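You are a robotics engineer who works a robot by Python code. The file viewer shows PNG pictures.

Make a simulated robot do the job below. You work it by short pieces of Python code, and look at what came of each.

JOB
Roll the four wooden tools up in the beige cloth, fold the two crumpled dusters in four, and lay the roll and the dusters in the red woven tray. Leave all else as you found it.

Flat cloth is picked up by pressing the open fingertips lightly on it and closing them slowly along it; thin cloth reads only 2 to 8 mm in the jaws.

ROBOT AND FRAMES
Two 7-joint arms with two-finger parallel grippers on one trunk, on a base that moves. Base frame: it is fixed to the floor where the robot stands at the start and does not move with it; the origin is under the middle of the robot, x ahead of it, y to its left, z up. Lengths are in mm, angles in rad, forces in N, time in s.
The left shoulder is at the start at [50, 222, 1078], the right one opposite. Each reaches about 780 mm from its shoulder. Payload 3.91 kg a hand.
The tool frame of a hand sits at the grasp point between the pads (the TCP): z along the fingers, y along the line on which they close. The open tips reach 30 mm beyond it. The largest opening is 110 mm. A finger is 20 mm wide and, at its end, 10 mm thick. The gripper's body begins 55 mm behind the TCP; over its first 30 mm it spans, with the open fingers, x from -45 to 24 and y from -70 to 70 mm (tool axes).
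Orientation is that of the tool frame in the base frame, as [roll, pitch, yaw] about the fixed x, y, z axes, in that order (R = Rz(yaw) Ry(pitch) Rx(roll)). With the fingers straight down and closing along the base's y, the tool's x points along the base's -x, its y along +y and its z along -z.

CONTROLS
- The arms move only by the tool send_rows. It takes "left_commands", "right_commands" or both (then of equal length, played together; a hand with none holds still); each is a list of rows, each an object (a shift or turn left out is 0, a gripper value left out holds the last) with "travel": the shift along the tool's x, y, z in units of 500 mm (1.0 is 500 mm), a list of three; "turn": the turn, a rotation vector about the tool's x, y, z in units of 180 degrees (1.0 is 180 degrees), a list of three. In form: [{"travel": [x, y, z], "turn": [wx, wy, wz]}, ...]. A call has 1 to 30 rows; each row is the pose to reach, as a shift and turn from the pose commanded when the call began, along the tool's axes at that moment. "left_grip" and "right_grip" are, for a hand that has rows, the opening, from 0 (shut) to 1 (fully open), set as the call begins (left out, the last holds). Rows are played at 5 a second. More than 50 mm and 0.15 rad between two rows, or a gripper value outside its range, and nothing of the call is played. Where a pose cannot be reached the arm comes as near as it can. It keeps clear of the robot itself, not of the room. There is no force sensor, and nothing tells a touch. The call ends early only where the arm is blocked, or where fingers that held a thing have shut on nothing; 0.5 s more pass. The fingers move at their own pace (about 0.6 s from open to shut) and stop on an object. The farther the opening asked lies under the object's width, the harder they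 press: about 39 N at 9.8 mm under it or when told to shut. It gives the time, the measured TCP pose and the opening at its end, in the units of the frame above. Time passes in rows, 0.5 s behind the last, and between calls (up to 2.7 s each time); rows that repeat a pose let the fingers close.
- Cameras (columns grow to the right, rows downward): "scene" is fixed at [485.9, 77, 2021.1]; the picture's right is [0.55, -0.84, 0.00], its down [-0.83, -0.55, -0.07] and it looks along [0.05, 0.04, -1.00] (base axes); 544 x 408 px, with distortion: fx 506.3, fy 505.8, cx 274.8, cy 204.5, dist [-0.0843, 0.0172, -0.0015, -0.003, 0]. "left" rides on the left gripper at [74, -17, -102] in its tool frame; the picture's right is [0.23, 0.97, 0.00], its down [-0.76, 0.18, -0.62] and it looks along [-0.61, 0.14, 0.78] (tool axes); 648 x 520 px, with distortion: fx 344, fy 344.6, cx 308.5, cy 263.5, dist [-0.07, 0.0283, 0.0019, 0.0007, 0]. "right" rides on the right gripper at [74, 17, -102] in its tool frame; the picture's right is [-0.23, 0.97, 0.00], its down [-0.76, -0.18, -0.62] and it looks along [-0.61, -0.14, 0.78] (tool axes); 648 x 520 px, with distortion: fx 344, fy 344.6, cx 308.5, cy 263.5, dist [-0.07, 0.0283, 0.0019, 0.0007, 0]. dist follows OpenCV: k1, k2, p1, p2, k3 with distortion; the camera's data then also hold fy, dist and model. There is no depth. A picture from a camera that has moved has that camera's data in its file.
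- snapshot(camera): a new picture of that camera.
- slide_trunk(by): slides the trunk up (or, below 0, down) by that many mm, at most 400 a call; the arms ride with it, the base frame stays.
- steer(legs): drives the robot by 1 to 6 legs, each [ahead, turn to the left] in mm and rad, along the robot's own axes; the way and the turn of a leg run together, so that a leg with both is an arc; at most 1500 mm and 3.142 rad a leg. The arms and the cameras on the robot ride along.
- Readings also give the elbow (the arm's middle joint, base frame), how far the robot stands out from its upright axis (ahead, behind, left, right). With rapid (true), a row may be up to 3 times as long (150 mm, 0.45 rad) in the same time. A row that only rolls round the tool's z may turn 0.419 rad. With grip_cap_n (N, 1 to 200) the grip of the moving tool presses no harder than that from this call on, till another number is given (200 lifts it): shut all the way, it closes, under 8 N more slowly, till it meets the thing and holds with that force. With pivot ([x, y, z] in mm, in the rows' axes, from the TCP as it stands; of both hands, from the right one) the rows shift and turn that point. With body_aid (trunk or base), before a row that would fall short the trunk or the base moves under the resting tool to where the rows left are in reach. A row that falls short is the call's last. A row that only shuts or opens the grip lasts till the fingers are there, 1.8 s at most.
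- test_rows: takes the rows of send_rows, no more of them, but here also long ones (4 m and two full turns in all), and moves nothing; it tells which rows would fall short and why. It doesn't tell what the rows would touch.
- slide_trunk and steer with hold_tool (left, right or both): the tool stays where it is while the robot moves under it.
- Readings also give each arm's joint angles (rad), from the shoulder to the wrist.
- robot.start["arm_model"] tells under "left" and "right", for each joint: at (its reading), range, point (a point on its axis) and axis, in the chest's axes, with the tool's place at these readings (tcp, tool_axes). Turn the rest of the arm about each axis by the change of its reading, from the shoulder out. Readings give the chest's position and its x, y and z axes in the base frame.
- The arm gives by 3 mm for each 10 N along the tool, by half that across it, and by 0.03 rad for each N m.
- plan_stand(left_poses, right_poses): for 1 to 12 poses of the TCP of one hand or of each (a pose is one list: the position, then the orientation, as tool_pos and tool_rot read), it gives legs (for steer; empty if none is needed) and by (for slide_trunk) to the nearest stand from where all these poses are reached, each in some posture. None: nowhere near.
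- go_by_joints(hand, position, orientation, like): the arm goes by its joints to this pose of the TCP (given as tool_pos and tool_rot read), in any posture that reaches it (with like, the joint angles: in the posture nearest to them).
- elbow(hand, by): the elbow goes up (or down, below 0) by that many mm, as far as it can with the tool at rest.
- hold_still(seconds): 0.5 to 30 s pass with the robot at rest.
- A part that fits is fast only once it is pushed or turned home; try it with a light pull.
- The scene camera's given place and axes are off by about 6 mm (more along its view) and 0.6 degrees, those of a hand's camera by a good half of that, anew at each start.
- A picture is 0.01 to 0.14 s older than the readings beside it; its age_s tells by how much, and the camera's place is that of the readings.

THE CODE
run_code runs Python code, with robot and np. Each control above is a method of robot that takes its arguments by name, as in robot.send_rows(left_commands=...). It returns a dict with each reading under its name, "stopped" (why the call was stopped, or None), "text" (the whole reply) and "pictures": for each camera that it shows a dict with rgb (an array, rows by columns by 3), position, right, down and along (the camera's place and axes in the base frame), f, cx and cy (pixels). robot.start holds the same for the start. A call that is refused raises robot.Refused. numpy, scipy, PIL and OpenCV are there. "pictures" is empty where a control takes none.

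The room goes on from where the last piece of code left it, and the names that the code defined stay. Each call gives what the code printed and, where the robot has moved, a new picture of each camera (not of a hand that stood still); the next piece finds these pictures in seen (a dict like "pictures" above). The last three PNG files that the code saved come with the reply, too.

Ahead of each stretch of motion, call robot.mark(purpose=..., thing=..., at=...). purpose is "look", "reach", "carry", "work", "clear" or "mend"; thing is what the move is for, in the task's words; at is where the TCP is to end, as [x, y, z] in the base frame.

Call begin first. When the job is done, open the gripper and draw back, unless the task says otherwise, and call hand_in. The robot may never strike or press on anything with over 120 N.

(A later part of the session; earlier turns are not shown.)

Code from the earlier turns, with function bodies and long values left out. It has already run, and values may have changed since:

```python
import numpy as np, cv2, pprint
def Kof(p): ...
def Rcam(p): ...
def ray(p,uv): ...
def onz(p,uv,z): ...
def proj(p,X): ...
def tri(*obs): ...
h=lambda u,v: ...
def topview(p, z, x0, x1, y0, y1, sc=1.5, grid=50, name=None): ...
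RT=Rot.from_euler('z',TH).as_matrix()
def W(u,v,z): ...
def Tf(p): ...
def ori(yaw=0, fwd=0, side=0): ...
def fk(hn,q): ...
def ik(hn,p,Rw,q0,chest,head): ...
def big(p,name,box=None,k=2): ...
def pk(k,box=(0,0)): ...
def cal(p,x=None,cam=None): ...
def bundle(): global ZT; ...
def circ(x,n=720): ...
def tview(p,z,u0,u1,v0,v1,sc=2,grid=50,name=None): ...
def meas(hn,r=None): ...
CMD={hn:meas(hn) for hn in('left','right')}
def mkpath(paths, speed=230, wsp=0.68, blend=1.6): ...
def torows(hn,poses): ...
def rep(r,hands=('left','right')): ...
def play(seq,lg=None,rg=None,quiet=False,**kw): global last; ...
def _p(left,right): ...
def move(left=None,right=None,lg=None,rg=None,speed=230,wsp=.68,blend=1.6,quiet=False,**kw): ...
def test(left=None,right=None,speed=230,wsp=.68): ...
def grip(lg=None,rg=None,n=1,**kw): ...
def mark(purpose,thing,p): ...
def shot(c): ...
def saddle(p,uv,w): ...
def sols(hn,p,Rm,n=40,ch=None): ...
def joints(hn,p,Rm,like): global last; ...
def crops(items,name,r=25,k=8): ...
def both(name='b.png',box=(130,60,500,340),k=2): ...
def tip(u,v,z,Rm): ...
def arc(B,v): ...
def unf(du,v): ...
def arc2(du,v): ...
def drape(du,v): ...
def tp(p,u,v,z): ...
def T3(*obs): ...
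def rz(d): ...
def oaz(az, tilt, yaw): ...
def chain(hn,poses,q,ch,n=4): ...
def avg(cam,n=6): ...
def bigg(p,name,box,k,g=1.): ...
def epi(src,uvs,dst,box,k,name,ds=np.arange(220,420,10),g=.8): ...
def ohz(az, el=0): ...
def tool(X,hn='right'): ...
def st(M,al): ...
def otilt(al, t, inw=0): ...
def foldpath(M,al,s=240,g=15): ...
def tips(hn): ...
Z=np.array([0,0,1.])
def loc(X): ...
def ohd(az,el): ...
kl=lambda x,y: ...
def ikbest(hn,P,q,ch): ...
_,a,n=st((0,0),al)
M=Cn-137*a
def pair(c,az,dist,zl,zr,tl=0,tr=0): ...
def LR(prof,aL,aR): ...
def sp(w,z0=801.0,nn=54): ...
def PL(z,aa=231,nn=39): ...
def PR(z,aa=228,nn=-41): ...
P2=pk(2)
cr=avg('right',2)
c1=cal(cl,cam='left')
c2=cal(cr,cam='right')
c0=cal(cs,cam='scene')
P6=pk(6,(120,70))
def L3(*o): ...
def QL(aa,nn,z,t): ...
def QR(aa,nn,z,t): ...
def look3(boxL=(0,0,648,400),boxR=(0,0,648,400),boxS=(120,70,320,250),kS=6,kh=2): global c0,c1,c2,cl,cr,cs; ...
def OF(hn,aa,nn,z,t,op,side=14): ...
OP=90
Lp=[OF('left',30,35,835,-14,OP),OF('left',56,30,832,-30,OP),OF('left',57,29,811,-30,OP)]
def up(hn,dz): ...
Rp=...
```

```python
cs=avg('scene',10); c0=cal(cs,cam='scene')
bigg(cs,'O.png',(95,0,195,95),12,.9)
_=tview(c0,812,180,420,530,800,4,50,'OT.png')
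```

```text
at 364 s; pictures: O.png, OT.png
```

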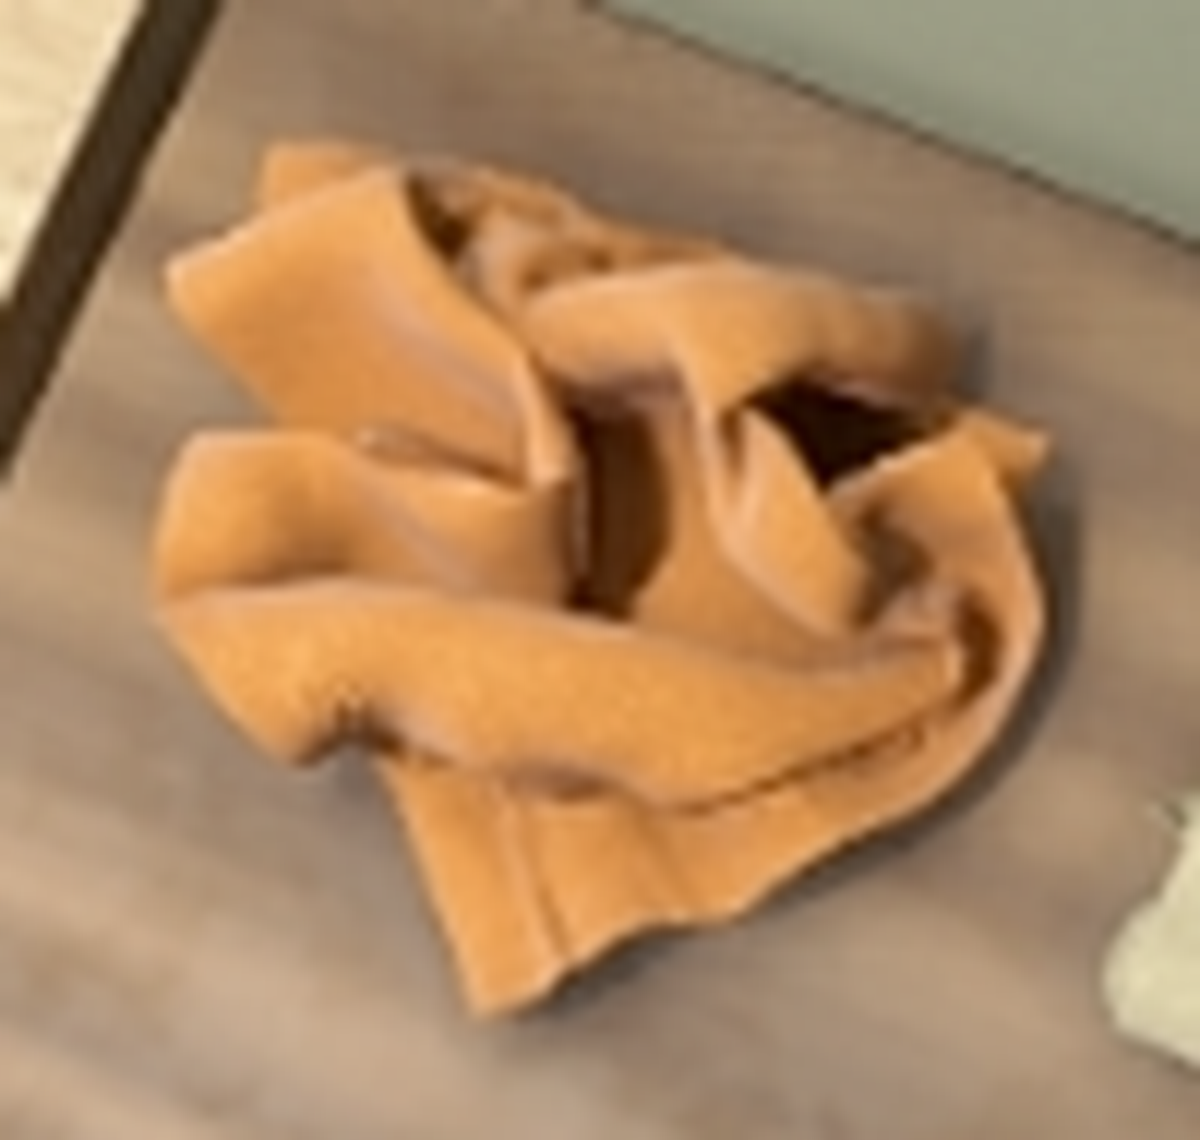

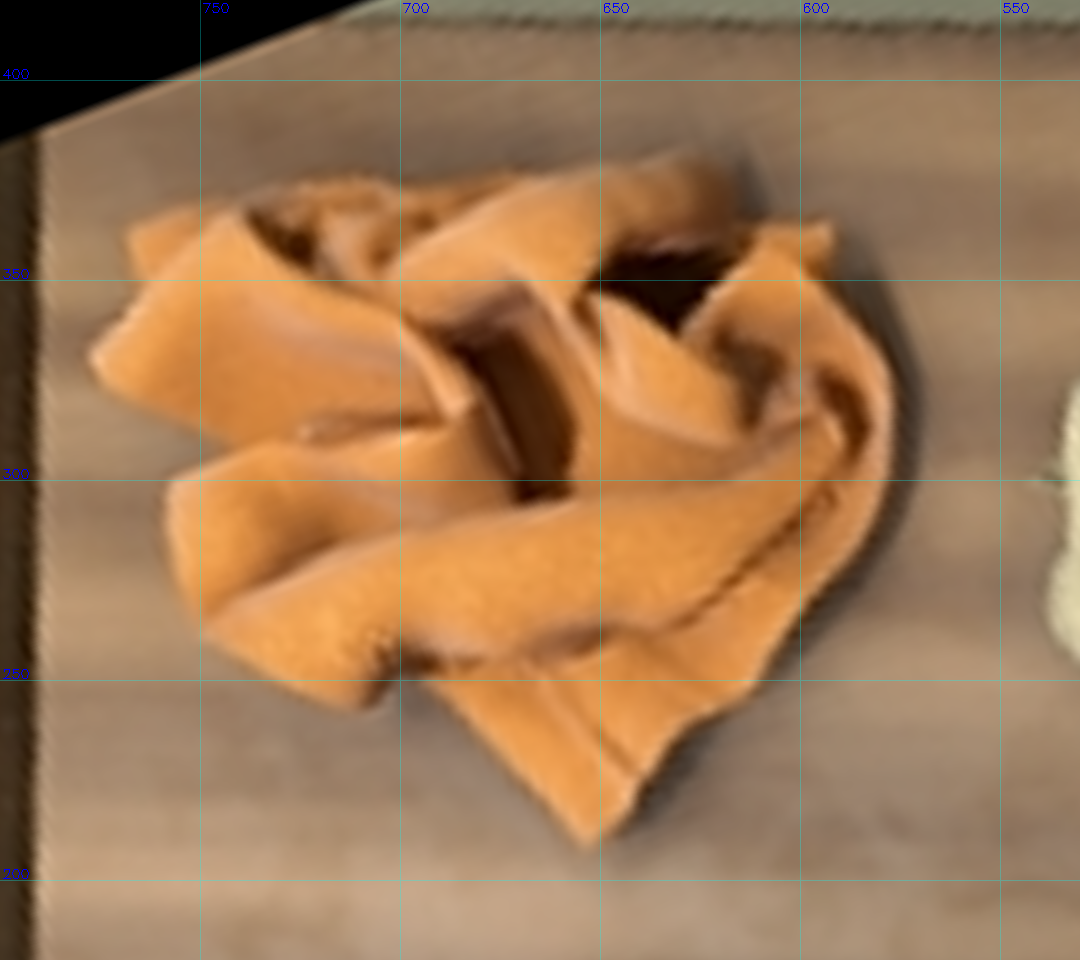

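```python
Lp=[up('left',35),tip(110,450,900,otilt(160,-10,-6)),tip(225,672,915,otilt(165,0,0))]
Rp=[(CMD['right'][0]+RT@np.array([4,10,40]),CMD['right'][1]),tip(150,330,920,otilt(320,10,-5)),tip(200,430,960,otilt(290,0,0))]
r=test(left=Lp,right=Rp); print(r['text'][:300])
```

```text
12 rows: every row is in reach
every row is in reach
at 364 s; pictures: scene
```

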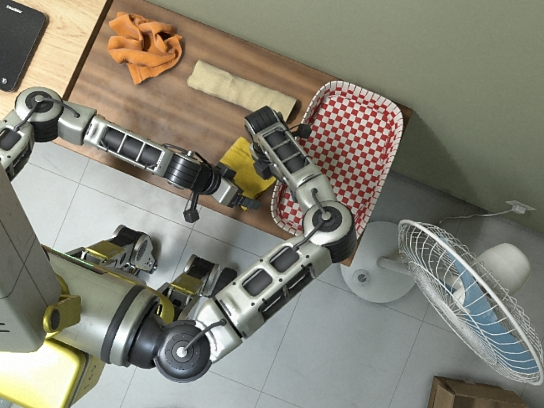

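```python
Rp=[(CMD['right'][0]+RT@np.array([4,10,40]),CMD['right'][1]),tip(150,340,915,otilt(310,10,-5)),tip(205,485,950,otilt(255,0,0))]
r=test(left=Lp,right=Rp); print(r['text'][:300])
assert 'every row is in reach' in r['text']
mark('reach','orange duster',Lp[-1][0])
r=move(left=Lp,right=Rp,speed=200)
look3(boxS=(90,0,320,230),kS=5)
```

```text
15 rows: every row is in reach
every row is in reach
t 367.2 stopped None chest z 1232.7
  left [225.2 672.3 945.2] err [0.2 0.3 0.2] rot err 0.3 open 90.2 q [1.47, 0.665, -1.742, 1.515, 1.506, -1.333, 0.6] elbow [  29.4  873.2 1204. ]
  right [204.5 484.8 980.6] err [-0.5 -0.2  0.6] rot err 0.1 open 89.8 q [1.564, 0.166, -1.772, 1.361, 1.606, -1.374, -0.117] elbow [  80.9  229.9 1227. ]
at 367 s; pictures: scene, right, left, L.png, R.png, S.png
```

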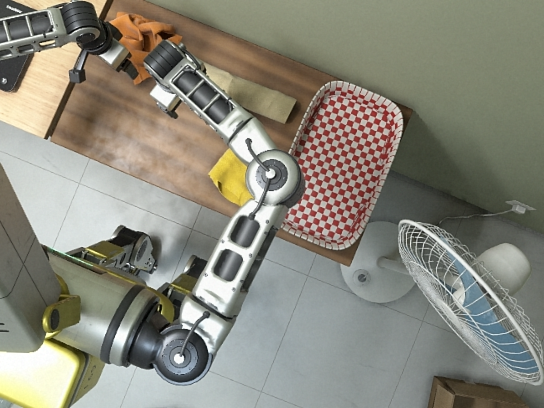

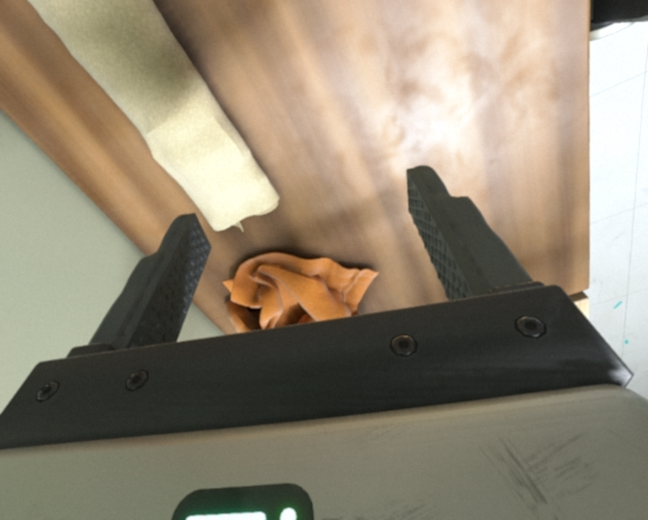

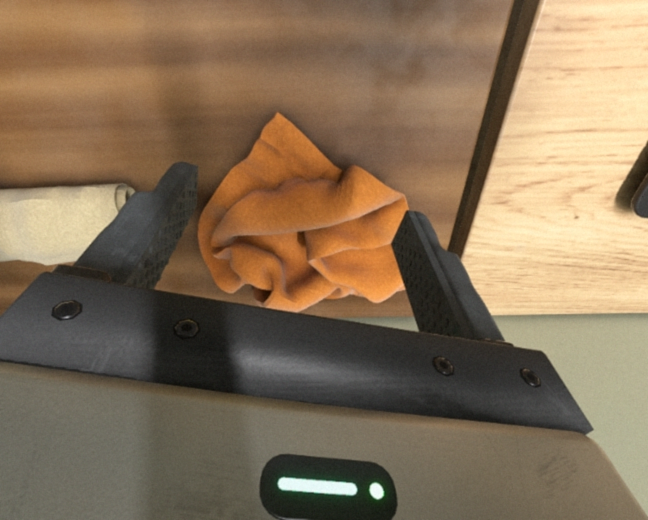

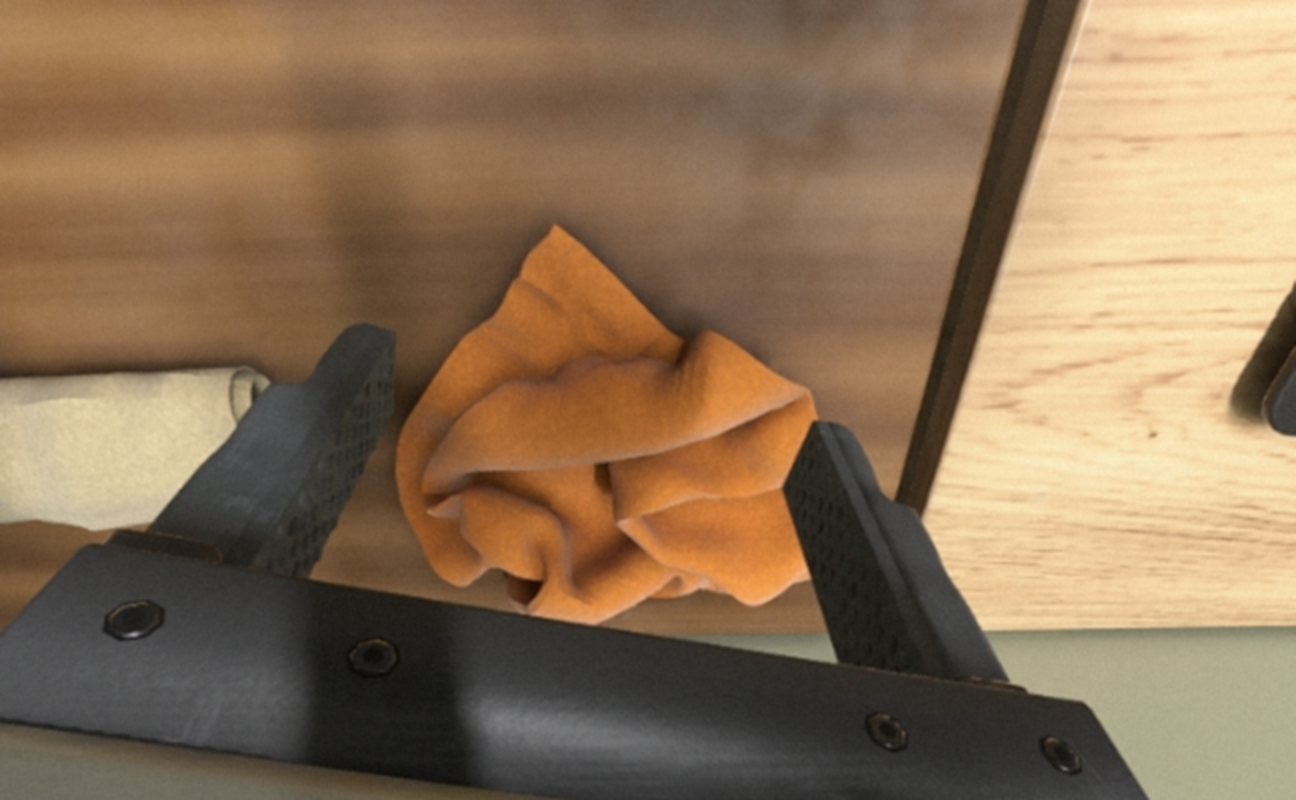

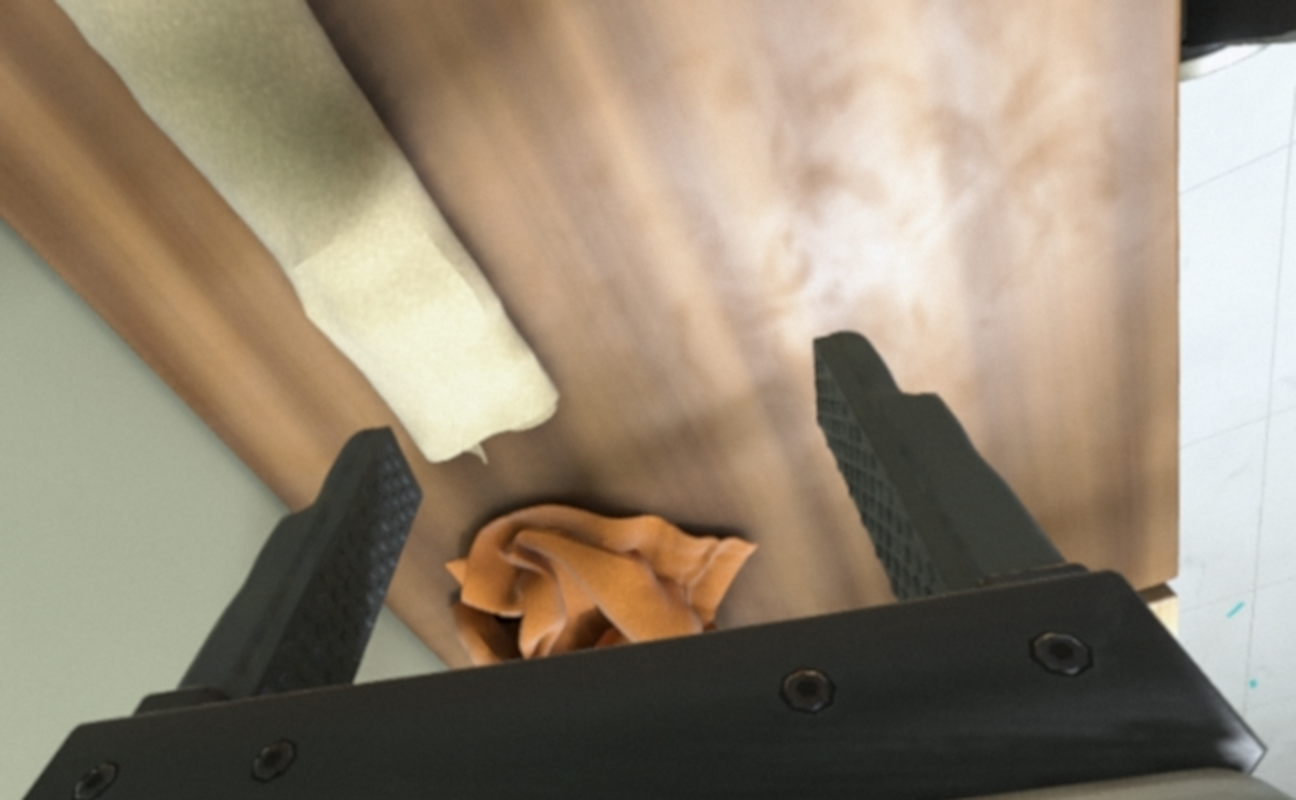

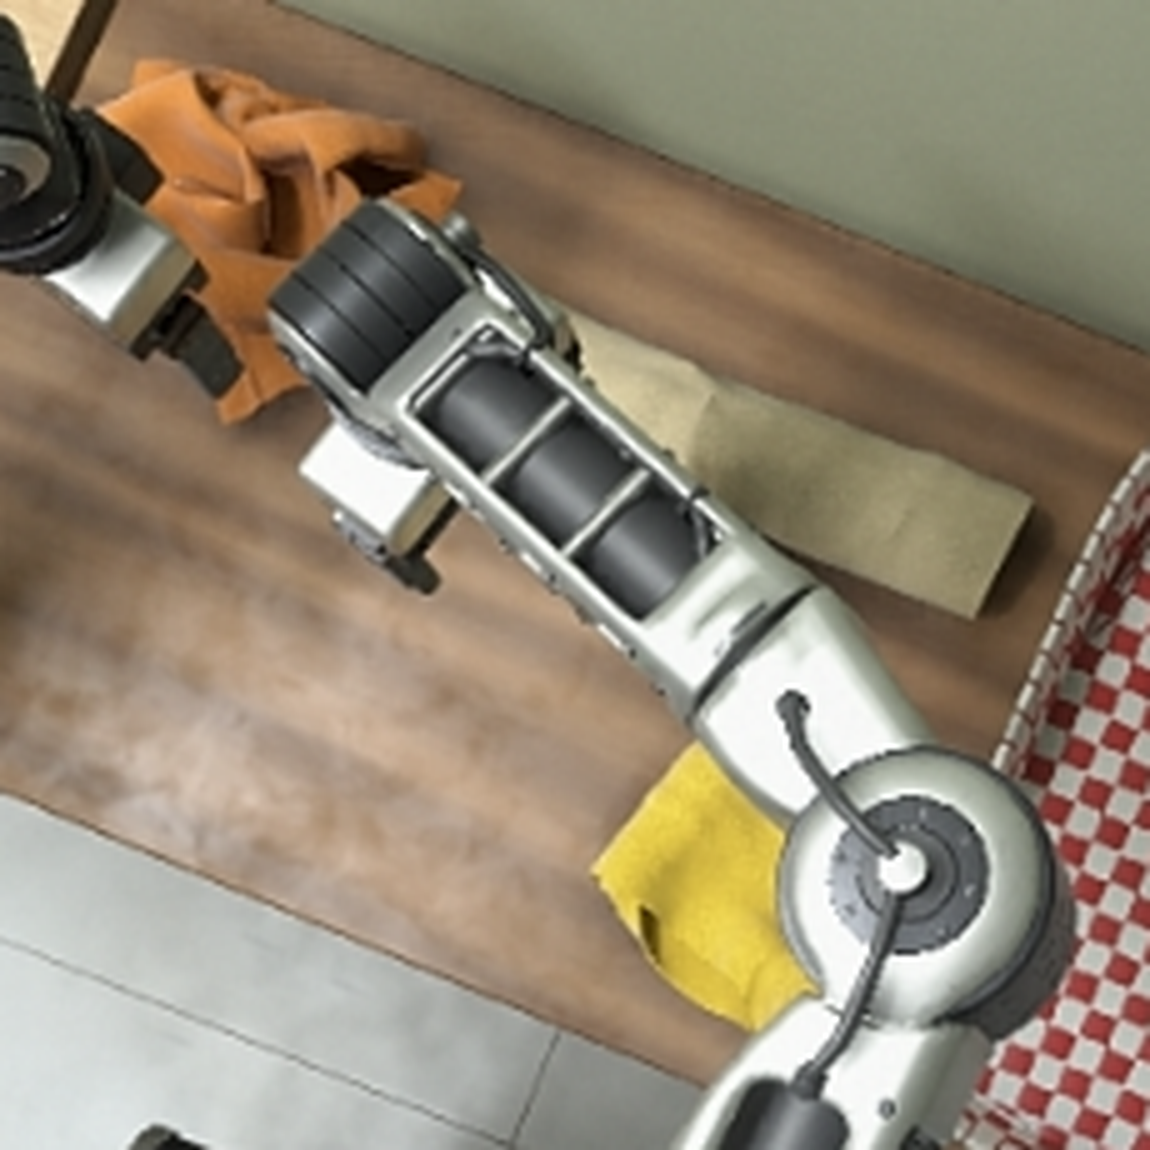

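```python
cl=avg('left',8); cr=avg('right',8); c1=cal(cl,cam='left'); c2=cal(cr,cam='right')
oL_a,oR_a=c1,c2
bigg(cl,'L.png',(185,100,425,320),6,1.1); bigg(cr,'R.png',(210,235,390,340),8,.9)
XA=T3((c1,P2(555,224)),(c2,P2(757,545)))
print(Tf(onz(c2,P2(446,563),803)))
```

```text
[208.5 652.6 811.5] [0.3, 0.3]
[362.9 594.1 803. ]
at 367 s; pictures: L.png, R.png
```

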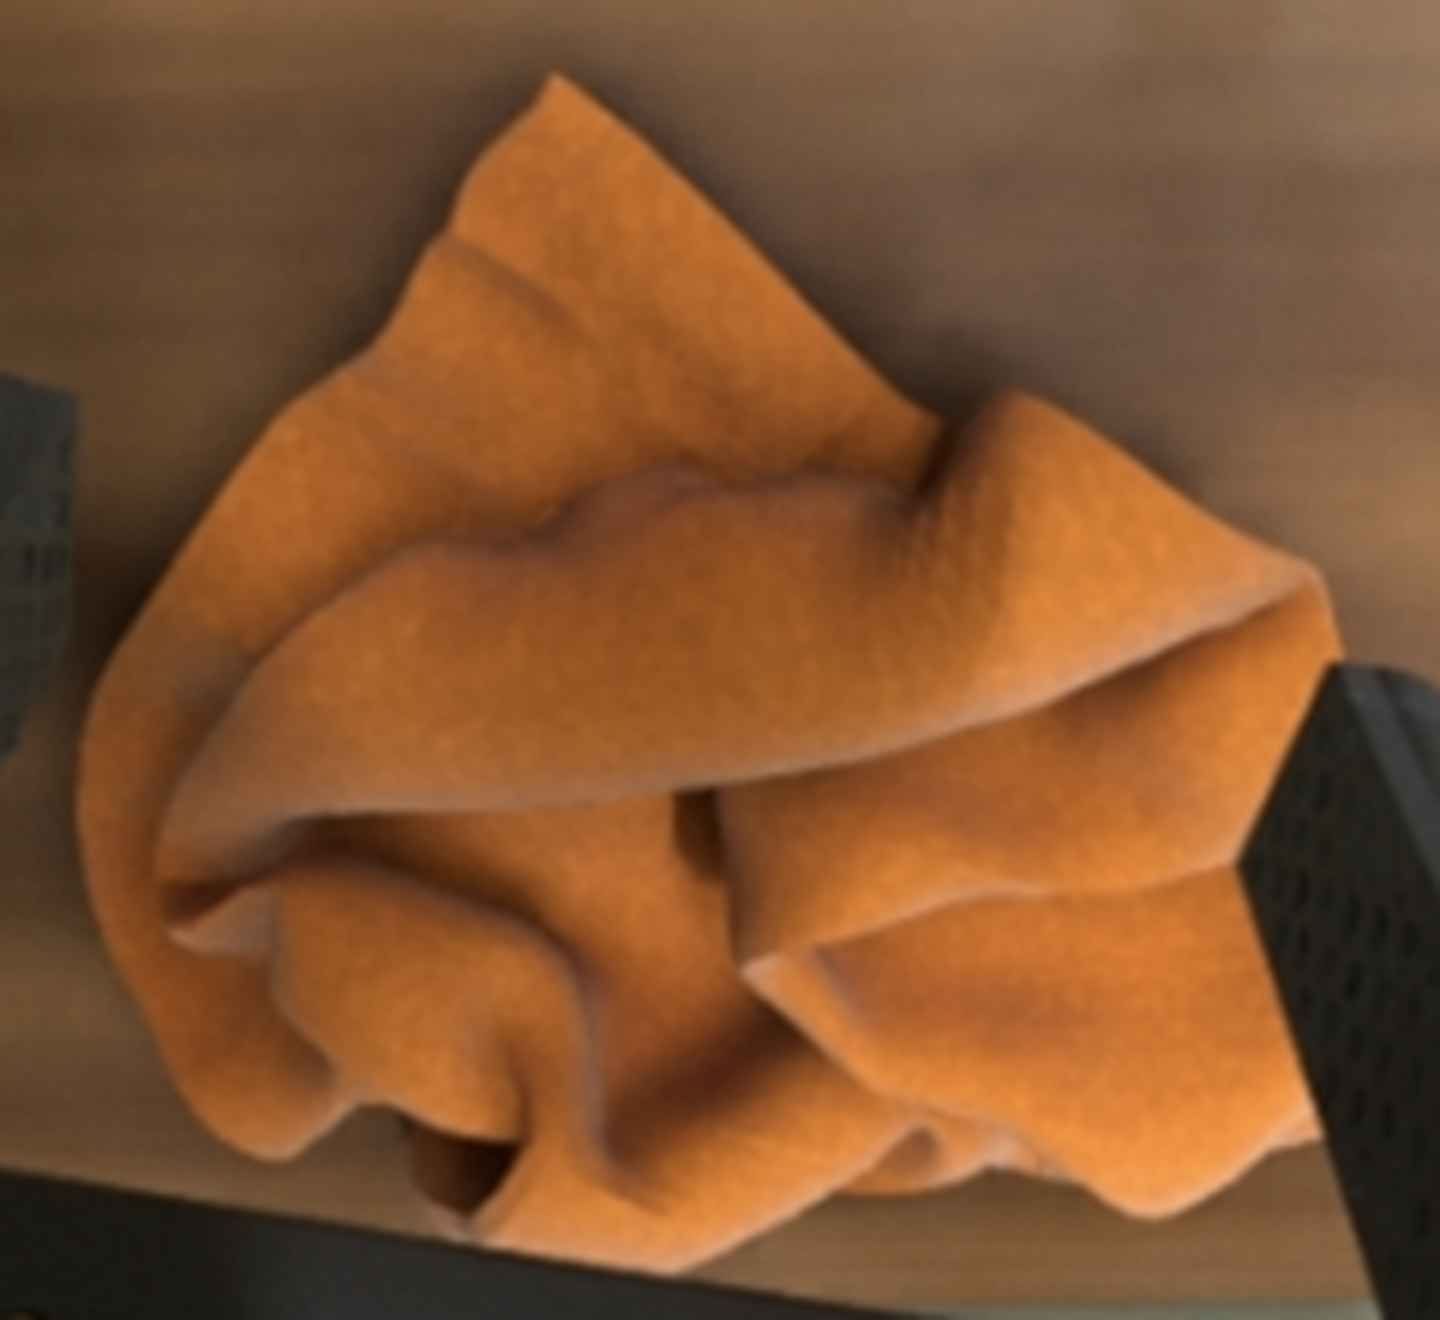

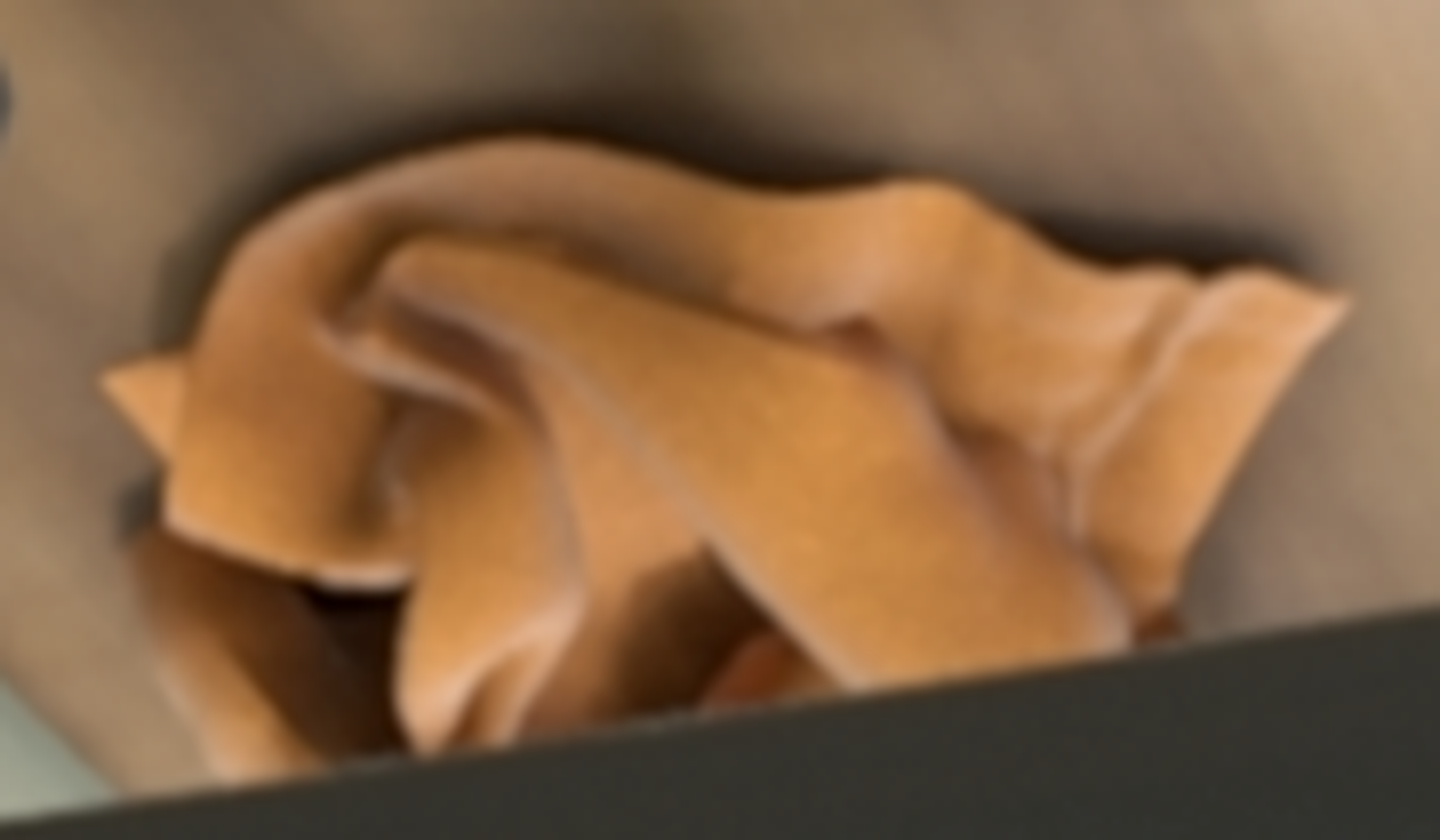

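```python
PLk=pk(6,(185,100)); PRk=pk(8,(210,235))
XA=T3((c1,PLk(555,70)),(c2,PRk(1355,300)))
T3((c1,PLk(443,238)),(c2,PRk(1190,275)))
T3((c1,PLk(290,405)),(c2,PRk(935,180)))
T3((c1,PLk(270,1160)),(c2,PRk(168,520)))
e1=np.array([np.cos(np.radians(-45)),np.sin(np.radians(-45)),0]); e2=np.array([-e1[1],e1[0],0])
for q,z in [((700,190),806),((900,395),803),((700,470),812),((820,470),812),((590,340),803),((465,180),815),((380,345),810)]:
    X=Tf(onz(c1,PLk(*q),z)); print(q,X,round((X-XA)@e1,1),round((X-XA)@e2,1))
```

```text
[207.9 652.6 811.7] [0.5, 0.5]
[225.1 638.3 812.8] [0.9, 0.9]
[248.7 615.5 804.6] [0.1, 0.1]
[350.7 600.3 831.6] [0.3, 0.3]
(700, 190) [223.8 667.7 806. ] 0.6 22.0
(900, 395) [250.8 691.4 803. ] 2.9 57.8
(700, 470) [256.  666.4 812. ] 24.3 43.8
(820, 470) [256.5 681.1 812. ] 14.2 54.6
(590, 340) [242.5 653.3 803. ] 23.9 25.0
(465, 180) [219.  641.9 815. ] 15.4 0.3
(380, 345) [239.5 628.8 810. ] 39.2 5.6
at 367 s; pictures: none, as the robot has not moved
```

```python
XP=XA+15*e1+21.5*e2
oA=otilt(135,0,0)
mark('reach','orange duster',tip(XP[0],XP[1],801,oA)[0])
r=move(left=[tip(XP[0]-4,XP[1]-2,850,oA),tip(XP[0]-3,XP[1]-3,822,oA),tip(XP[0],XP[1],808,oA)],lg=27,speed=110)
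r=move(left=[tip(XP[0],XP[1],800.8,oA)],speed=40)
cl=avg('left',2); bigg(cl,'L.png',(130,60,450,330),4)
```

```text
t 369.3 stopped None chest z 1232.7
  left [233.4 657.2 838. ] err [-0.3  0.1  0. ] rot err 0.2 open 40.0 q [1.281, 0.511, -1.808, 1.264, 1.433, -1.14, 0.028] elbow [  41.1  833.2 1151. ]
t 370.2 stopped None chest z 1232.8
  left [233.6 657.5 832.3] err [-0.1  0.4  1.5] rot err 0.1 open 26.9 q [1.269, 0.504, -1.808, 1.248, 1.428, -1.131, 0.021] elbow [  40.7  831.3 1148. ]
at 370 s; pictures: scene, left, L.png
```

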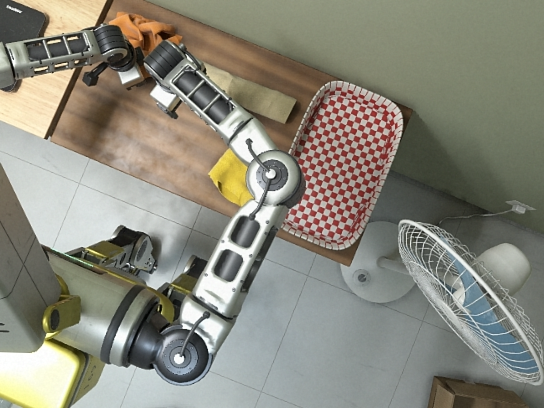

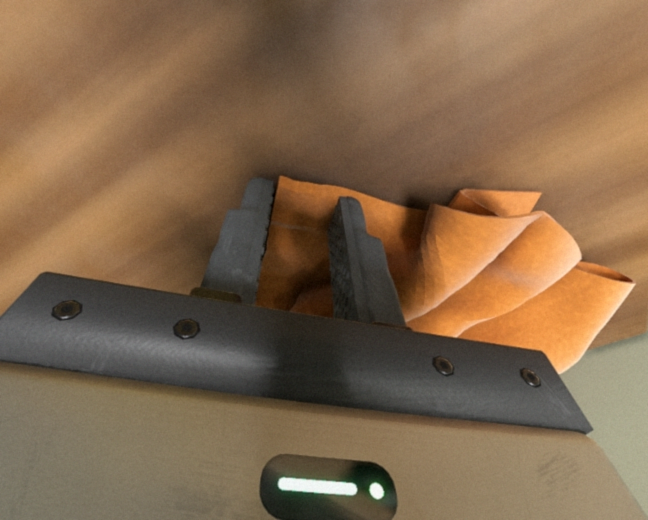

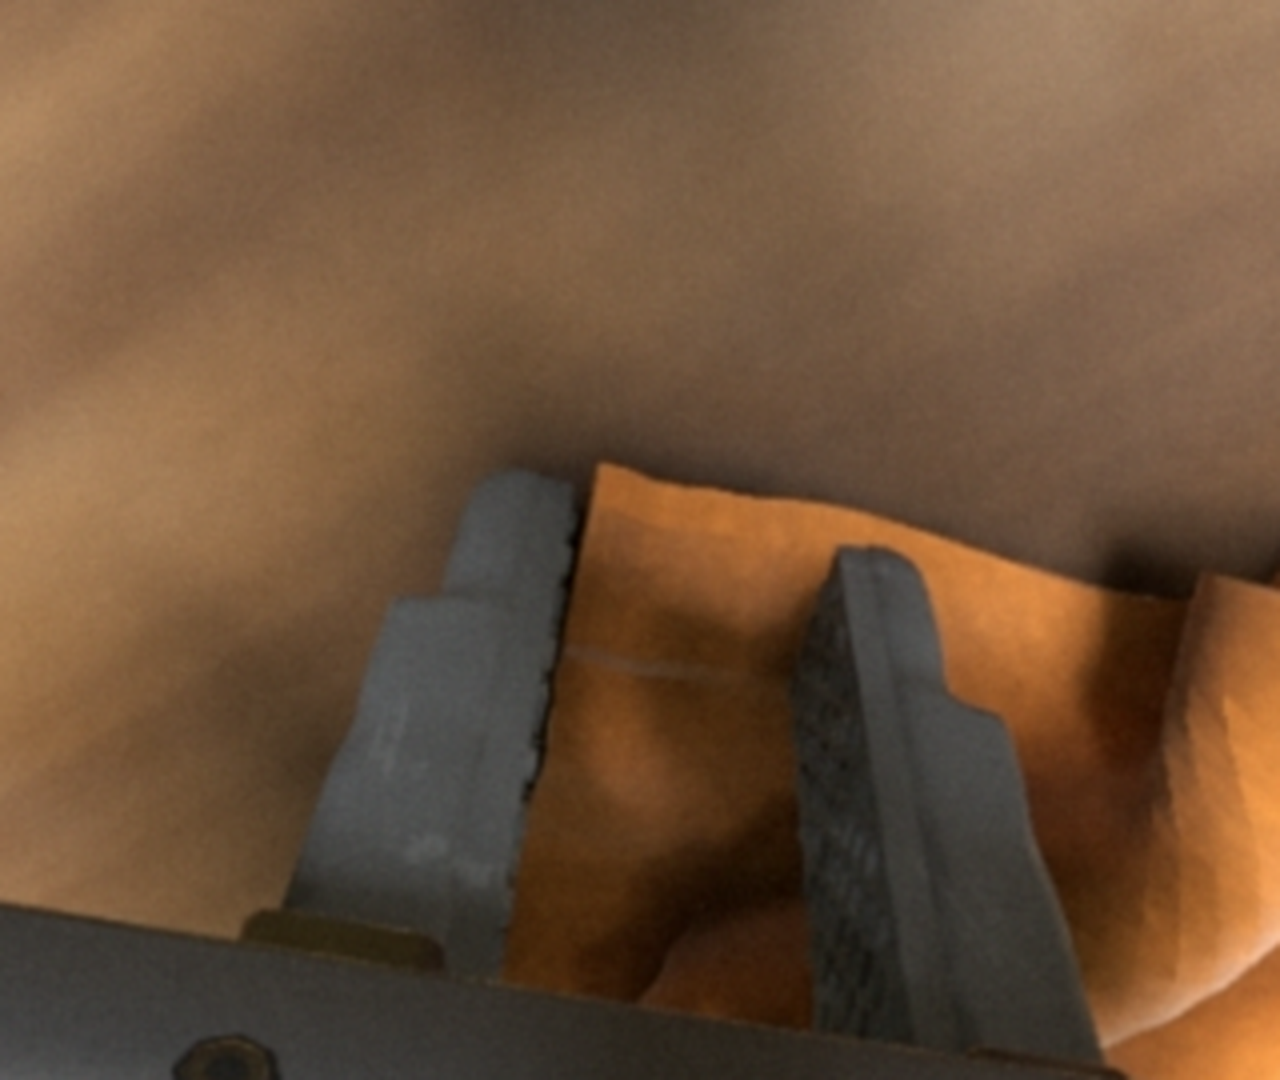

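```python
mark('work','orange duster',CMD['left'][0])
r=grip(lg=0,grip_cap_n=7,n=5)
r=grip(lg=0,grip_cap_n=22,n=1)
cl=avg('left',2); bigg(cl,'L.png',(130,60,450,330),4)
```

```text
t 372.6 stopped None chest z 1232.7
  left [234.  657.5 832.1] err [0.3 0.4 1.3] rot err 0.3 open 2.8 q [1.271, 0.503, -1.81, 1.25, 1.421, -1.129, 0.03] elbow [  40.7  831.3 1148. ]
t 373.4 stopped None chest z 1232.7
  left [233.7 657.3 832.2] err [0.  0.1 1.4] rot err 0.2 open 2.5 q [1.269, 0.503, -1.808, 1.246, 1.426, -1.133, 0.024] elbow [  41.7  831.1 1148. ]
at 373 s; pictures: scene, left, L.png
```

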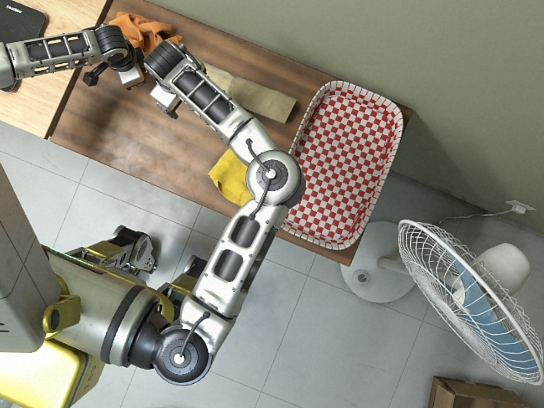

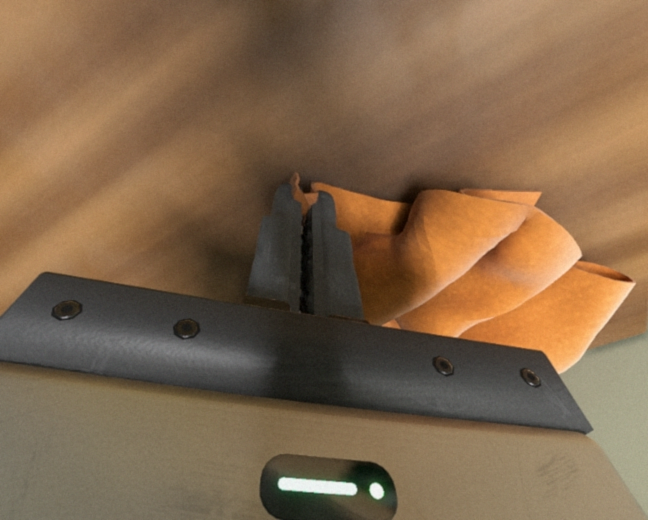

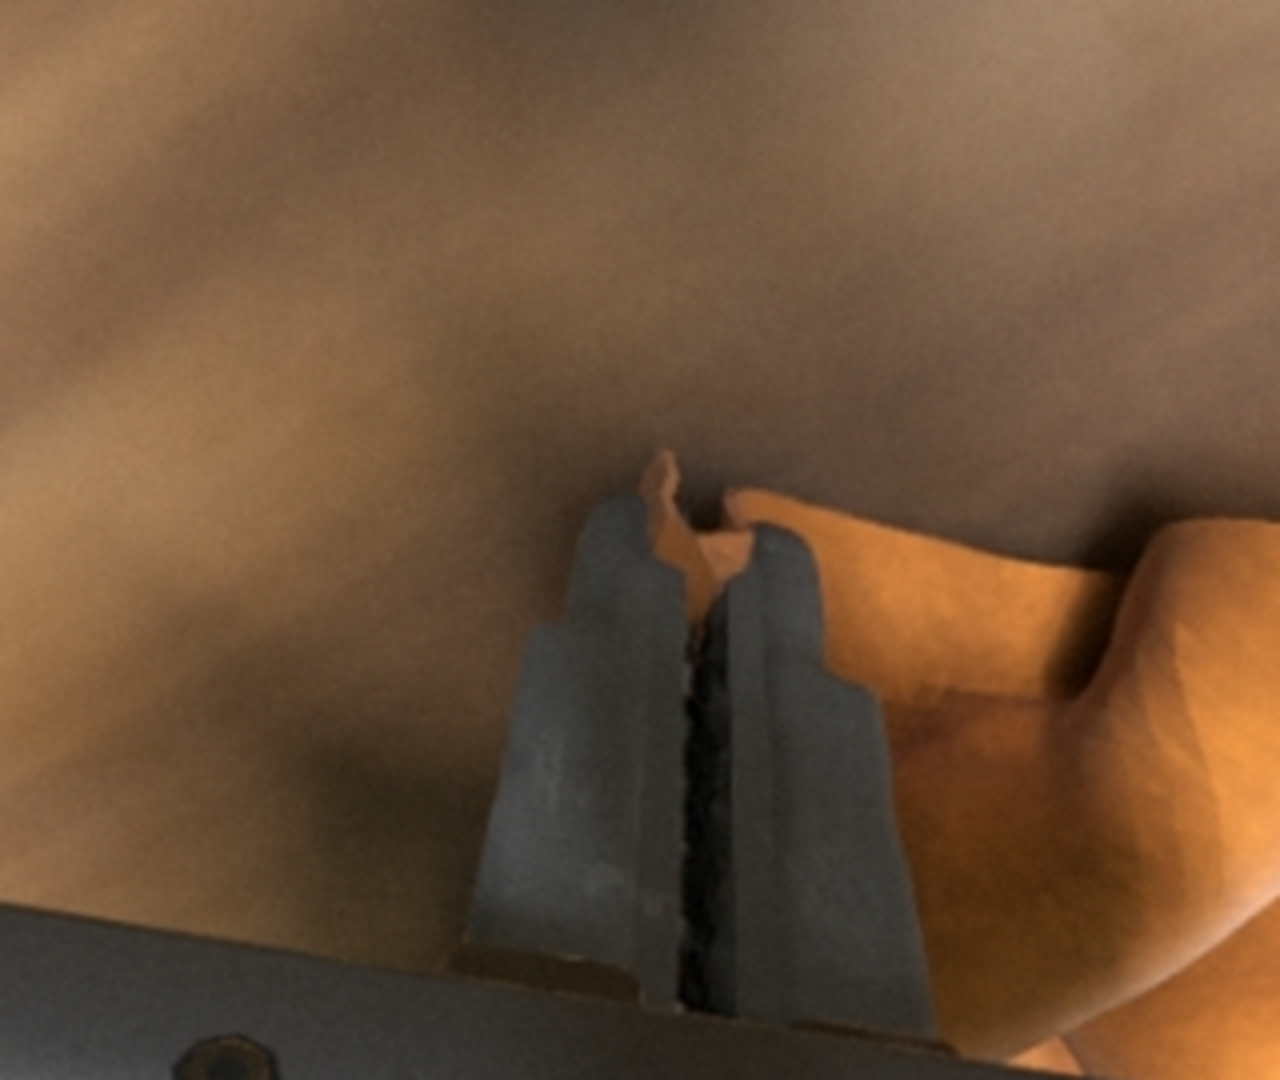

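```python
Lp=[tip(226,656,808,oA),tip(160,640,809,oA),tip(80,598,809,oA)]
print(test(left=Lp)['text'][:100])
mark('work','orange duster',Lp[-1][0])
r=move(left=Lp,speed=110)
look3(boxS=(50,0,250,180),kS=6)
```

```text
6 rows: every row is in reach
every row is in reach
t 375.9 stopped None chest z 1233.1
  left [ 80.3 598.1 839.7] err [0.3 0.1 0.7] rot err 0.2 open 2.5 q [1.251, 0.599, -1.911, 1.892, 1.129, -1.183, 0.642] elbow [  26.2  856.5 1146. ]
at 376 s; pictures: scene, left, L.png, R.png, S.png
```

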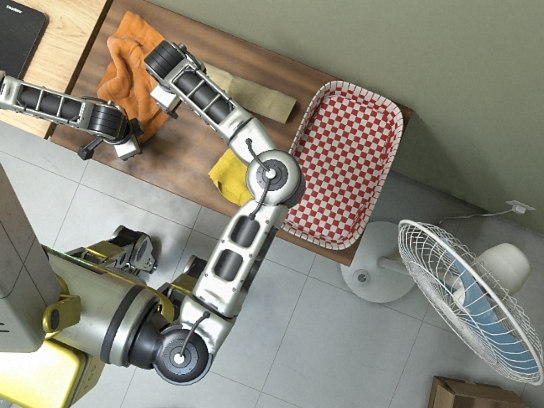

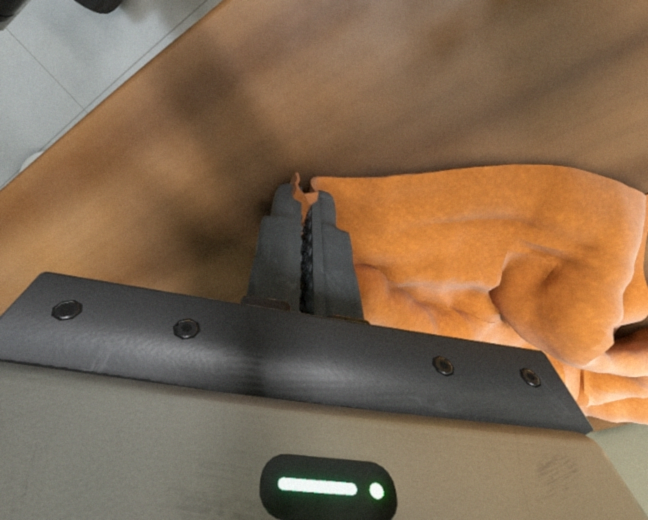

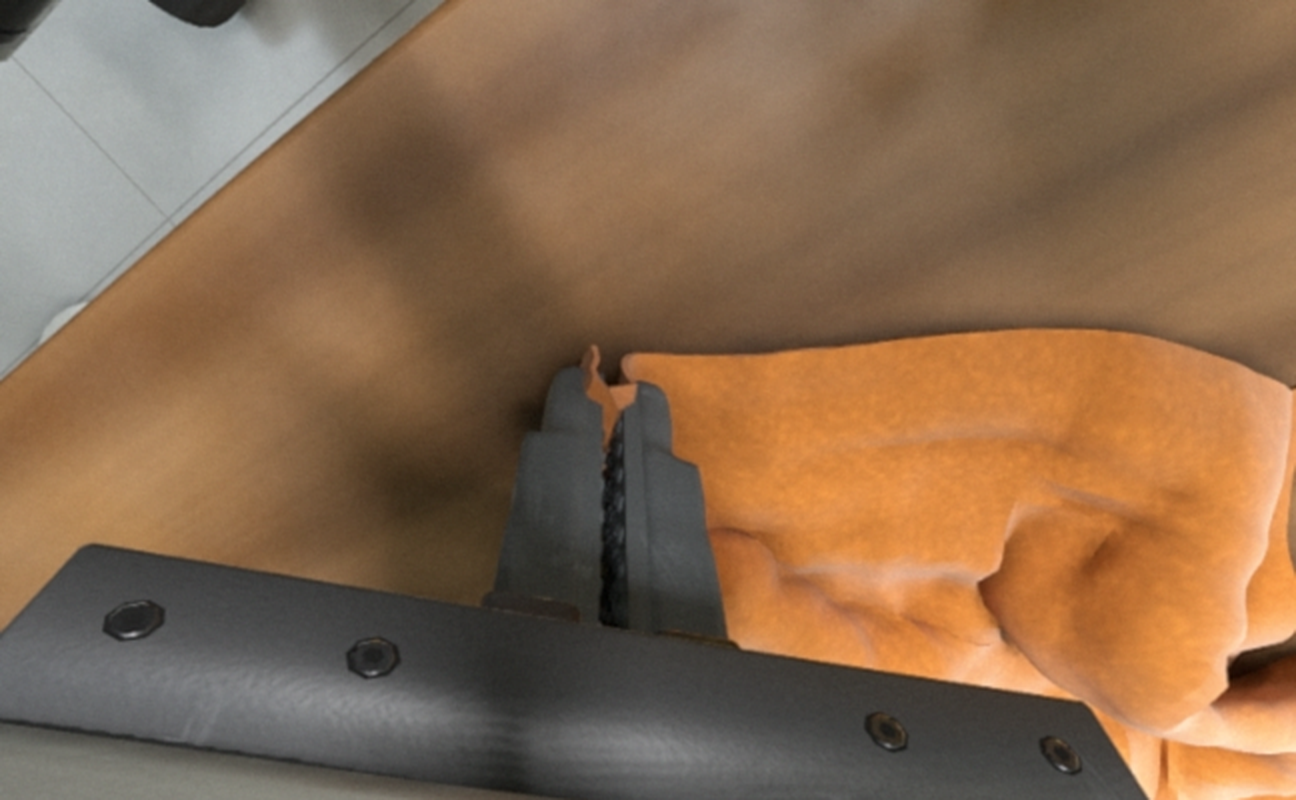

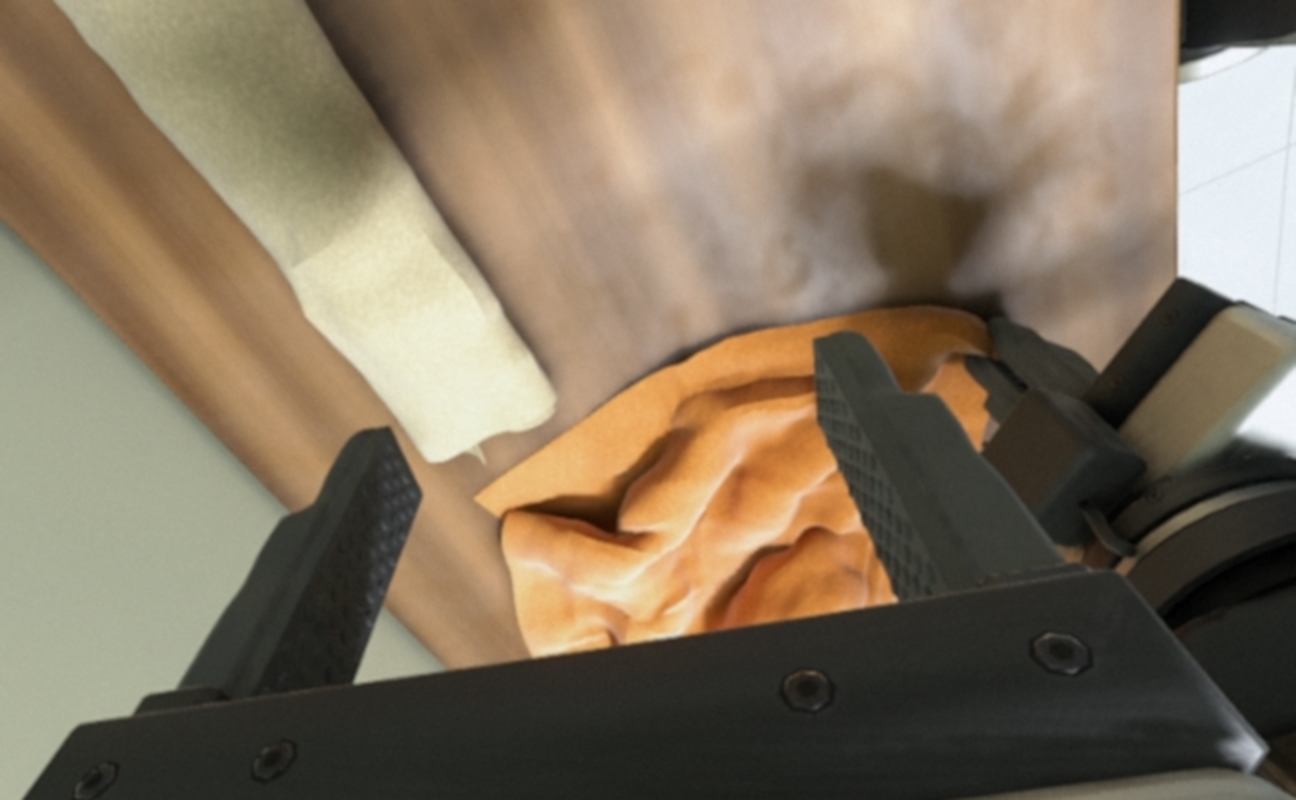

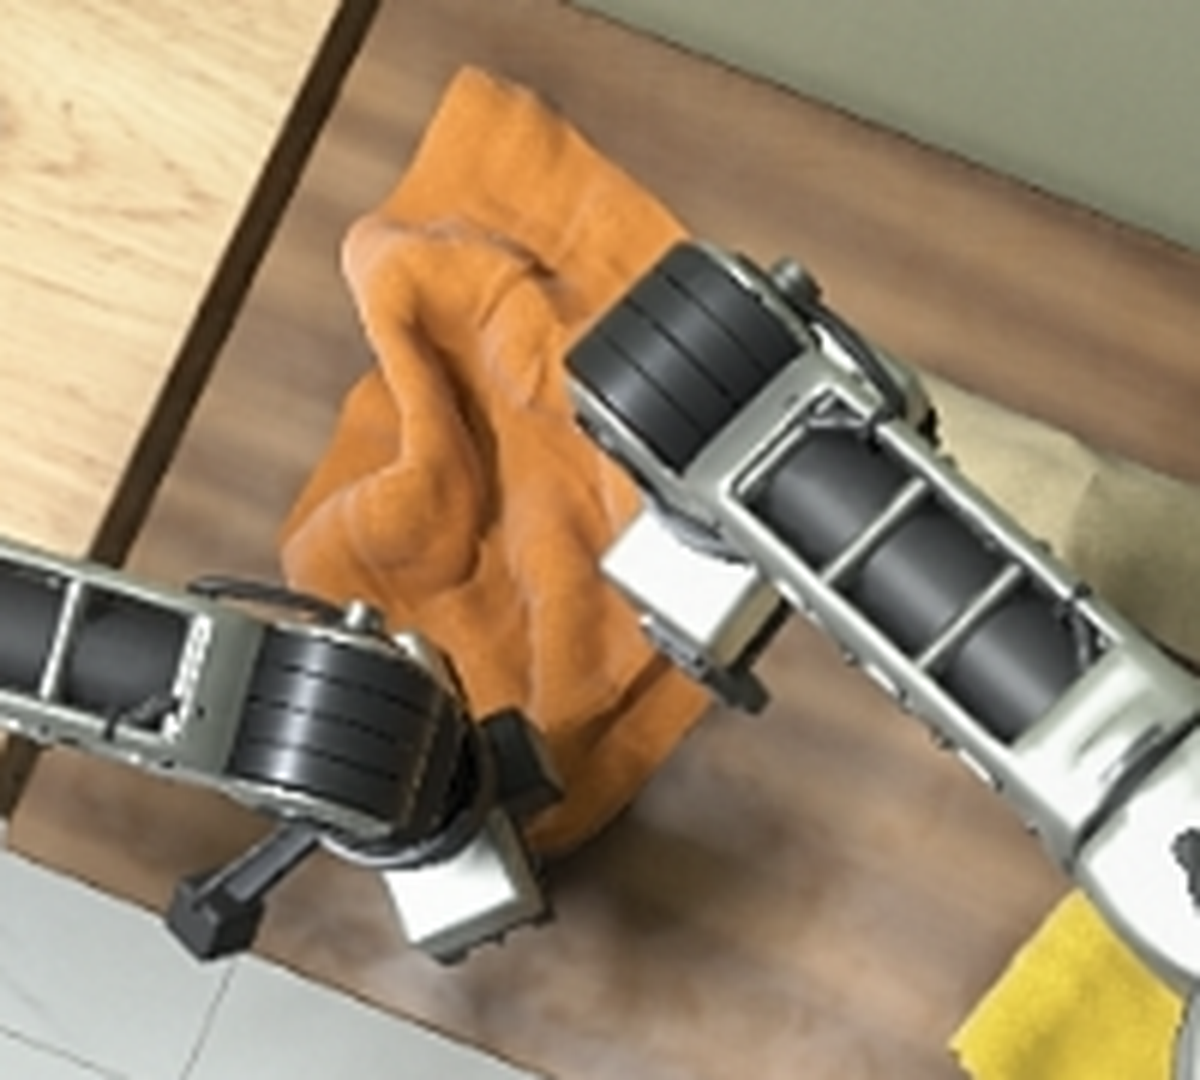

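```python
cr=avg('right',6); c2=cal(cr,cam='right')
for q in [(474,498),(520,463),(600,407),(680,362),(750,330),(500,517)]: print(q,Tf(onz(c2,P2(*q),802)))
PS=pk(6,(50,0))
for q in [(468,65),(345,245),(285,545),(370,375),(690,235)]: print(q,Tf(onz(c0,PS(*q),805)))
_=tview(c2,803,50,400,480,800,3,50,'OT.png')
bigg(cr,'R.png',(220,140,460,340),6,.9)
```

```text
(474, 498) [323.7 565.6 802. ]
(520, 463) [291.8 558.7 802. ]
(600, 407) [243.1 550.  802. ]
(680, 362) [201.7 546.7 802. ]
(750, 330) [169.3 547.  802. ]
(500, 517) [318.8 581.7 802. ]
(468, 65) [377.1 747.9 805. ]
(345, 245) [286.8 764.3 805. ]
(285, 545) [160.9 735.7 805. ]
(370, 375) [239.8 731.9 805. ]
(690, 235) [343.7 631.9 805. ]
at 376 s; pictures: OT.png, R.png
```

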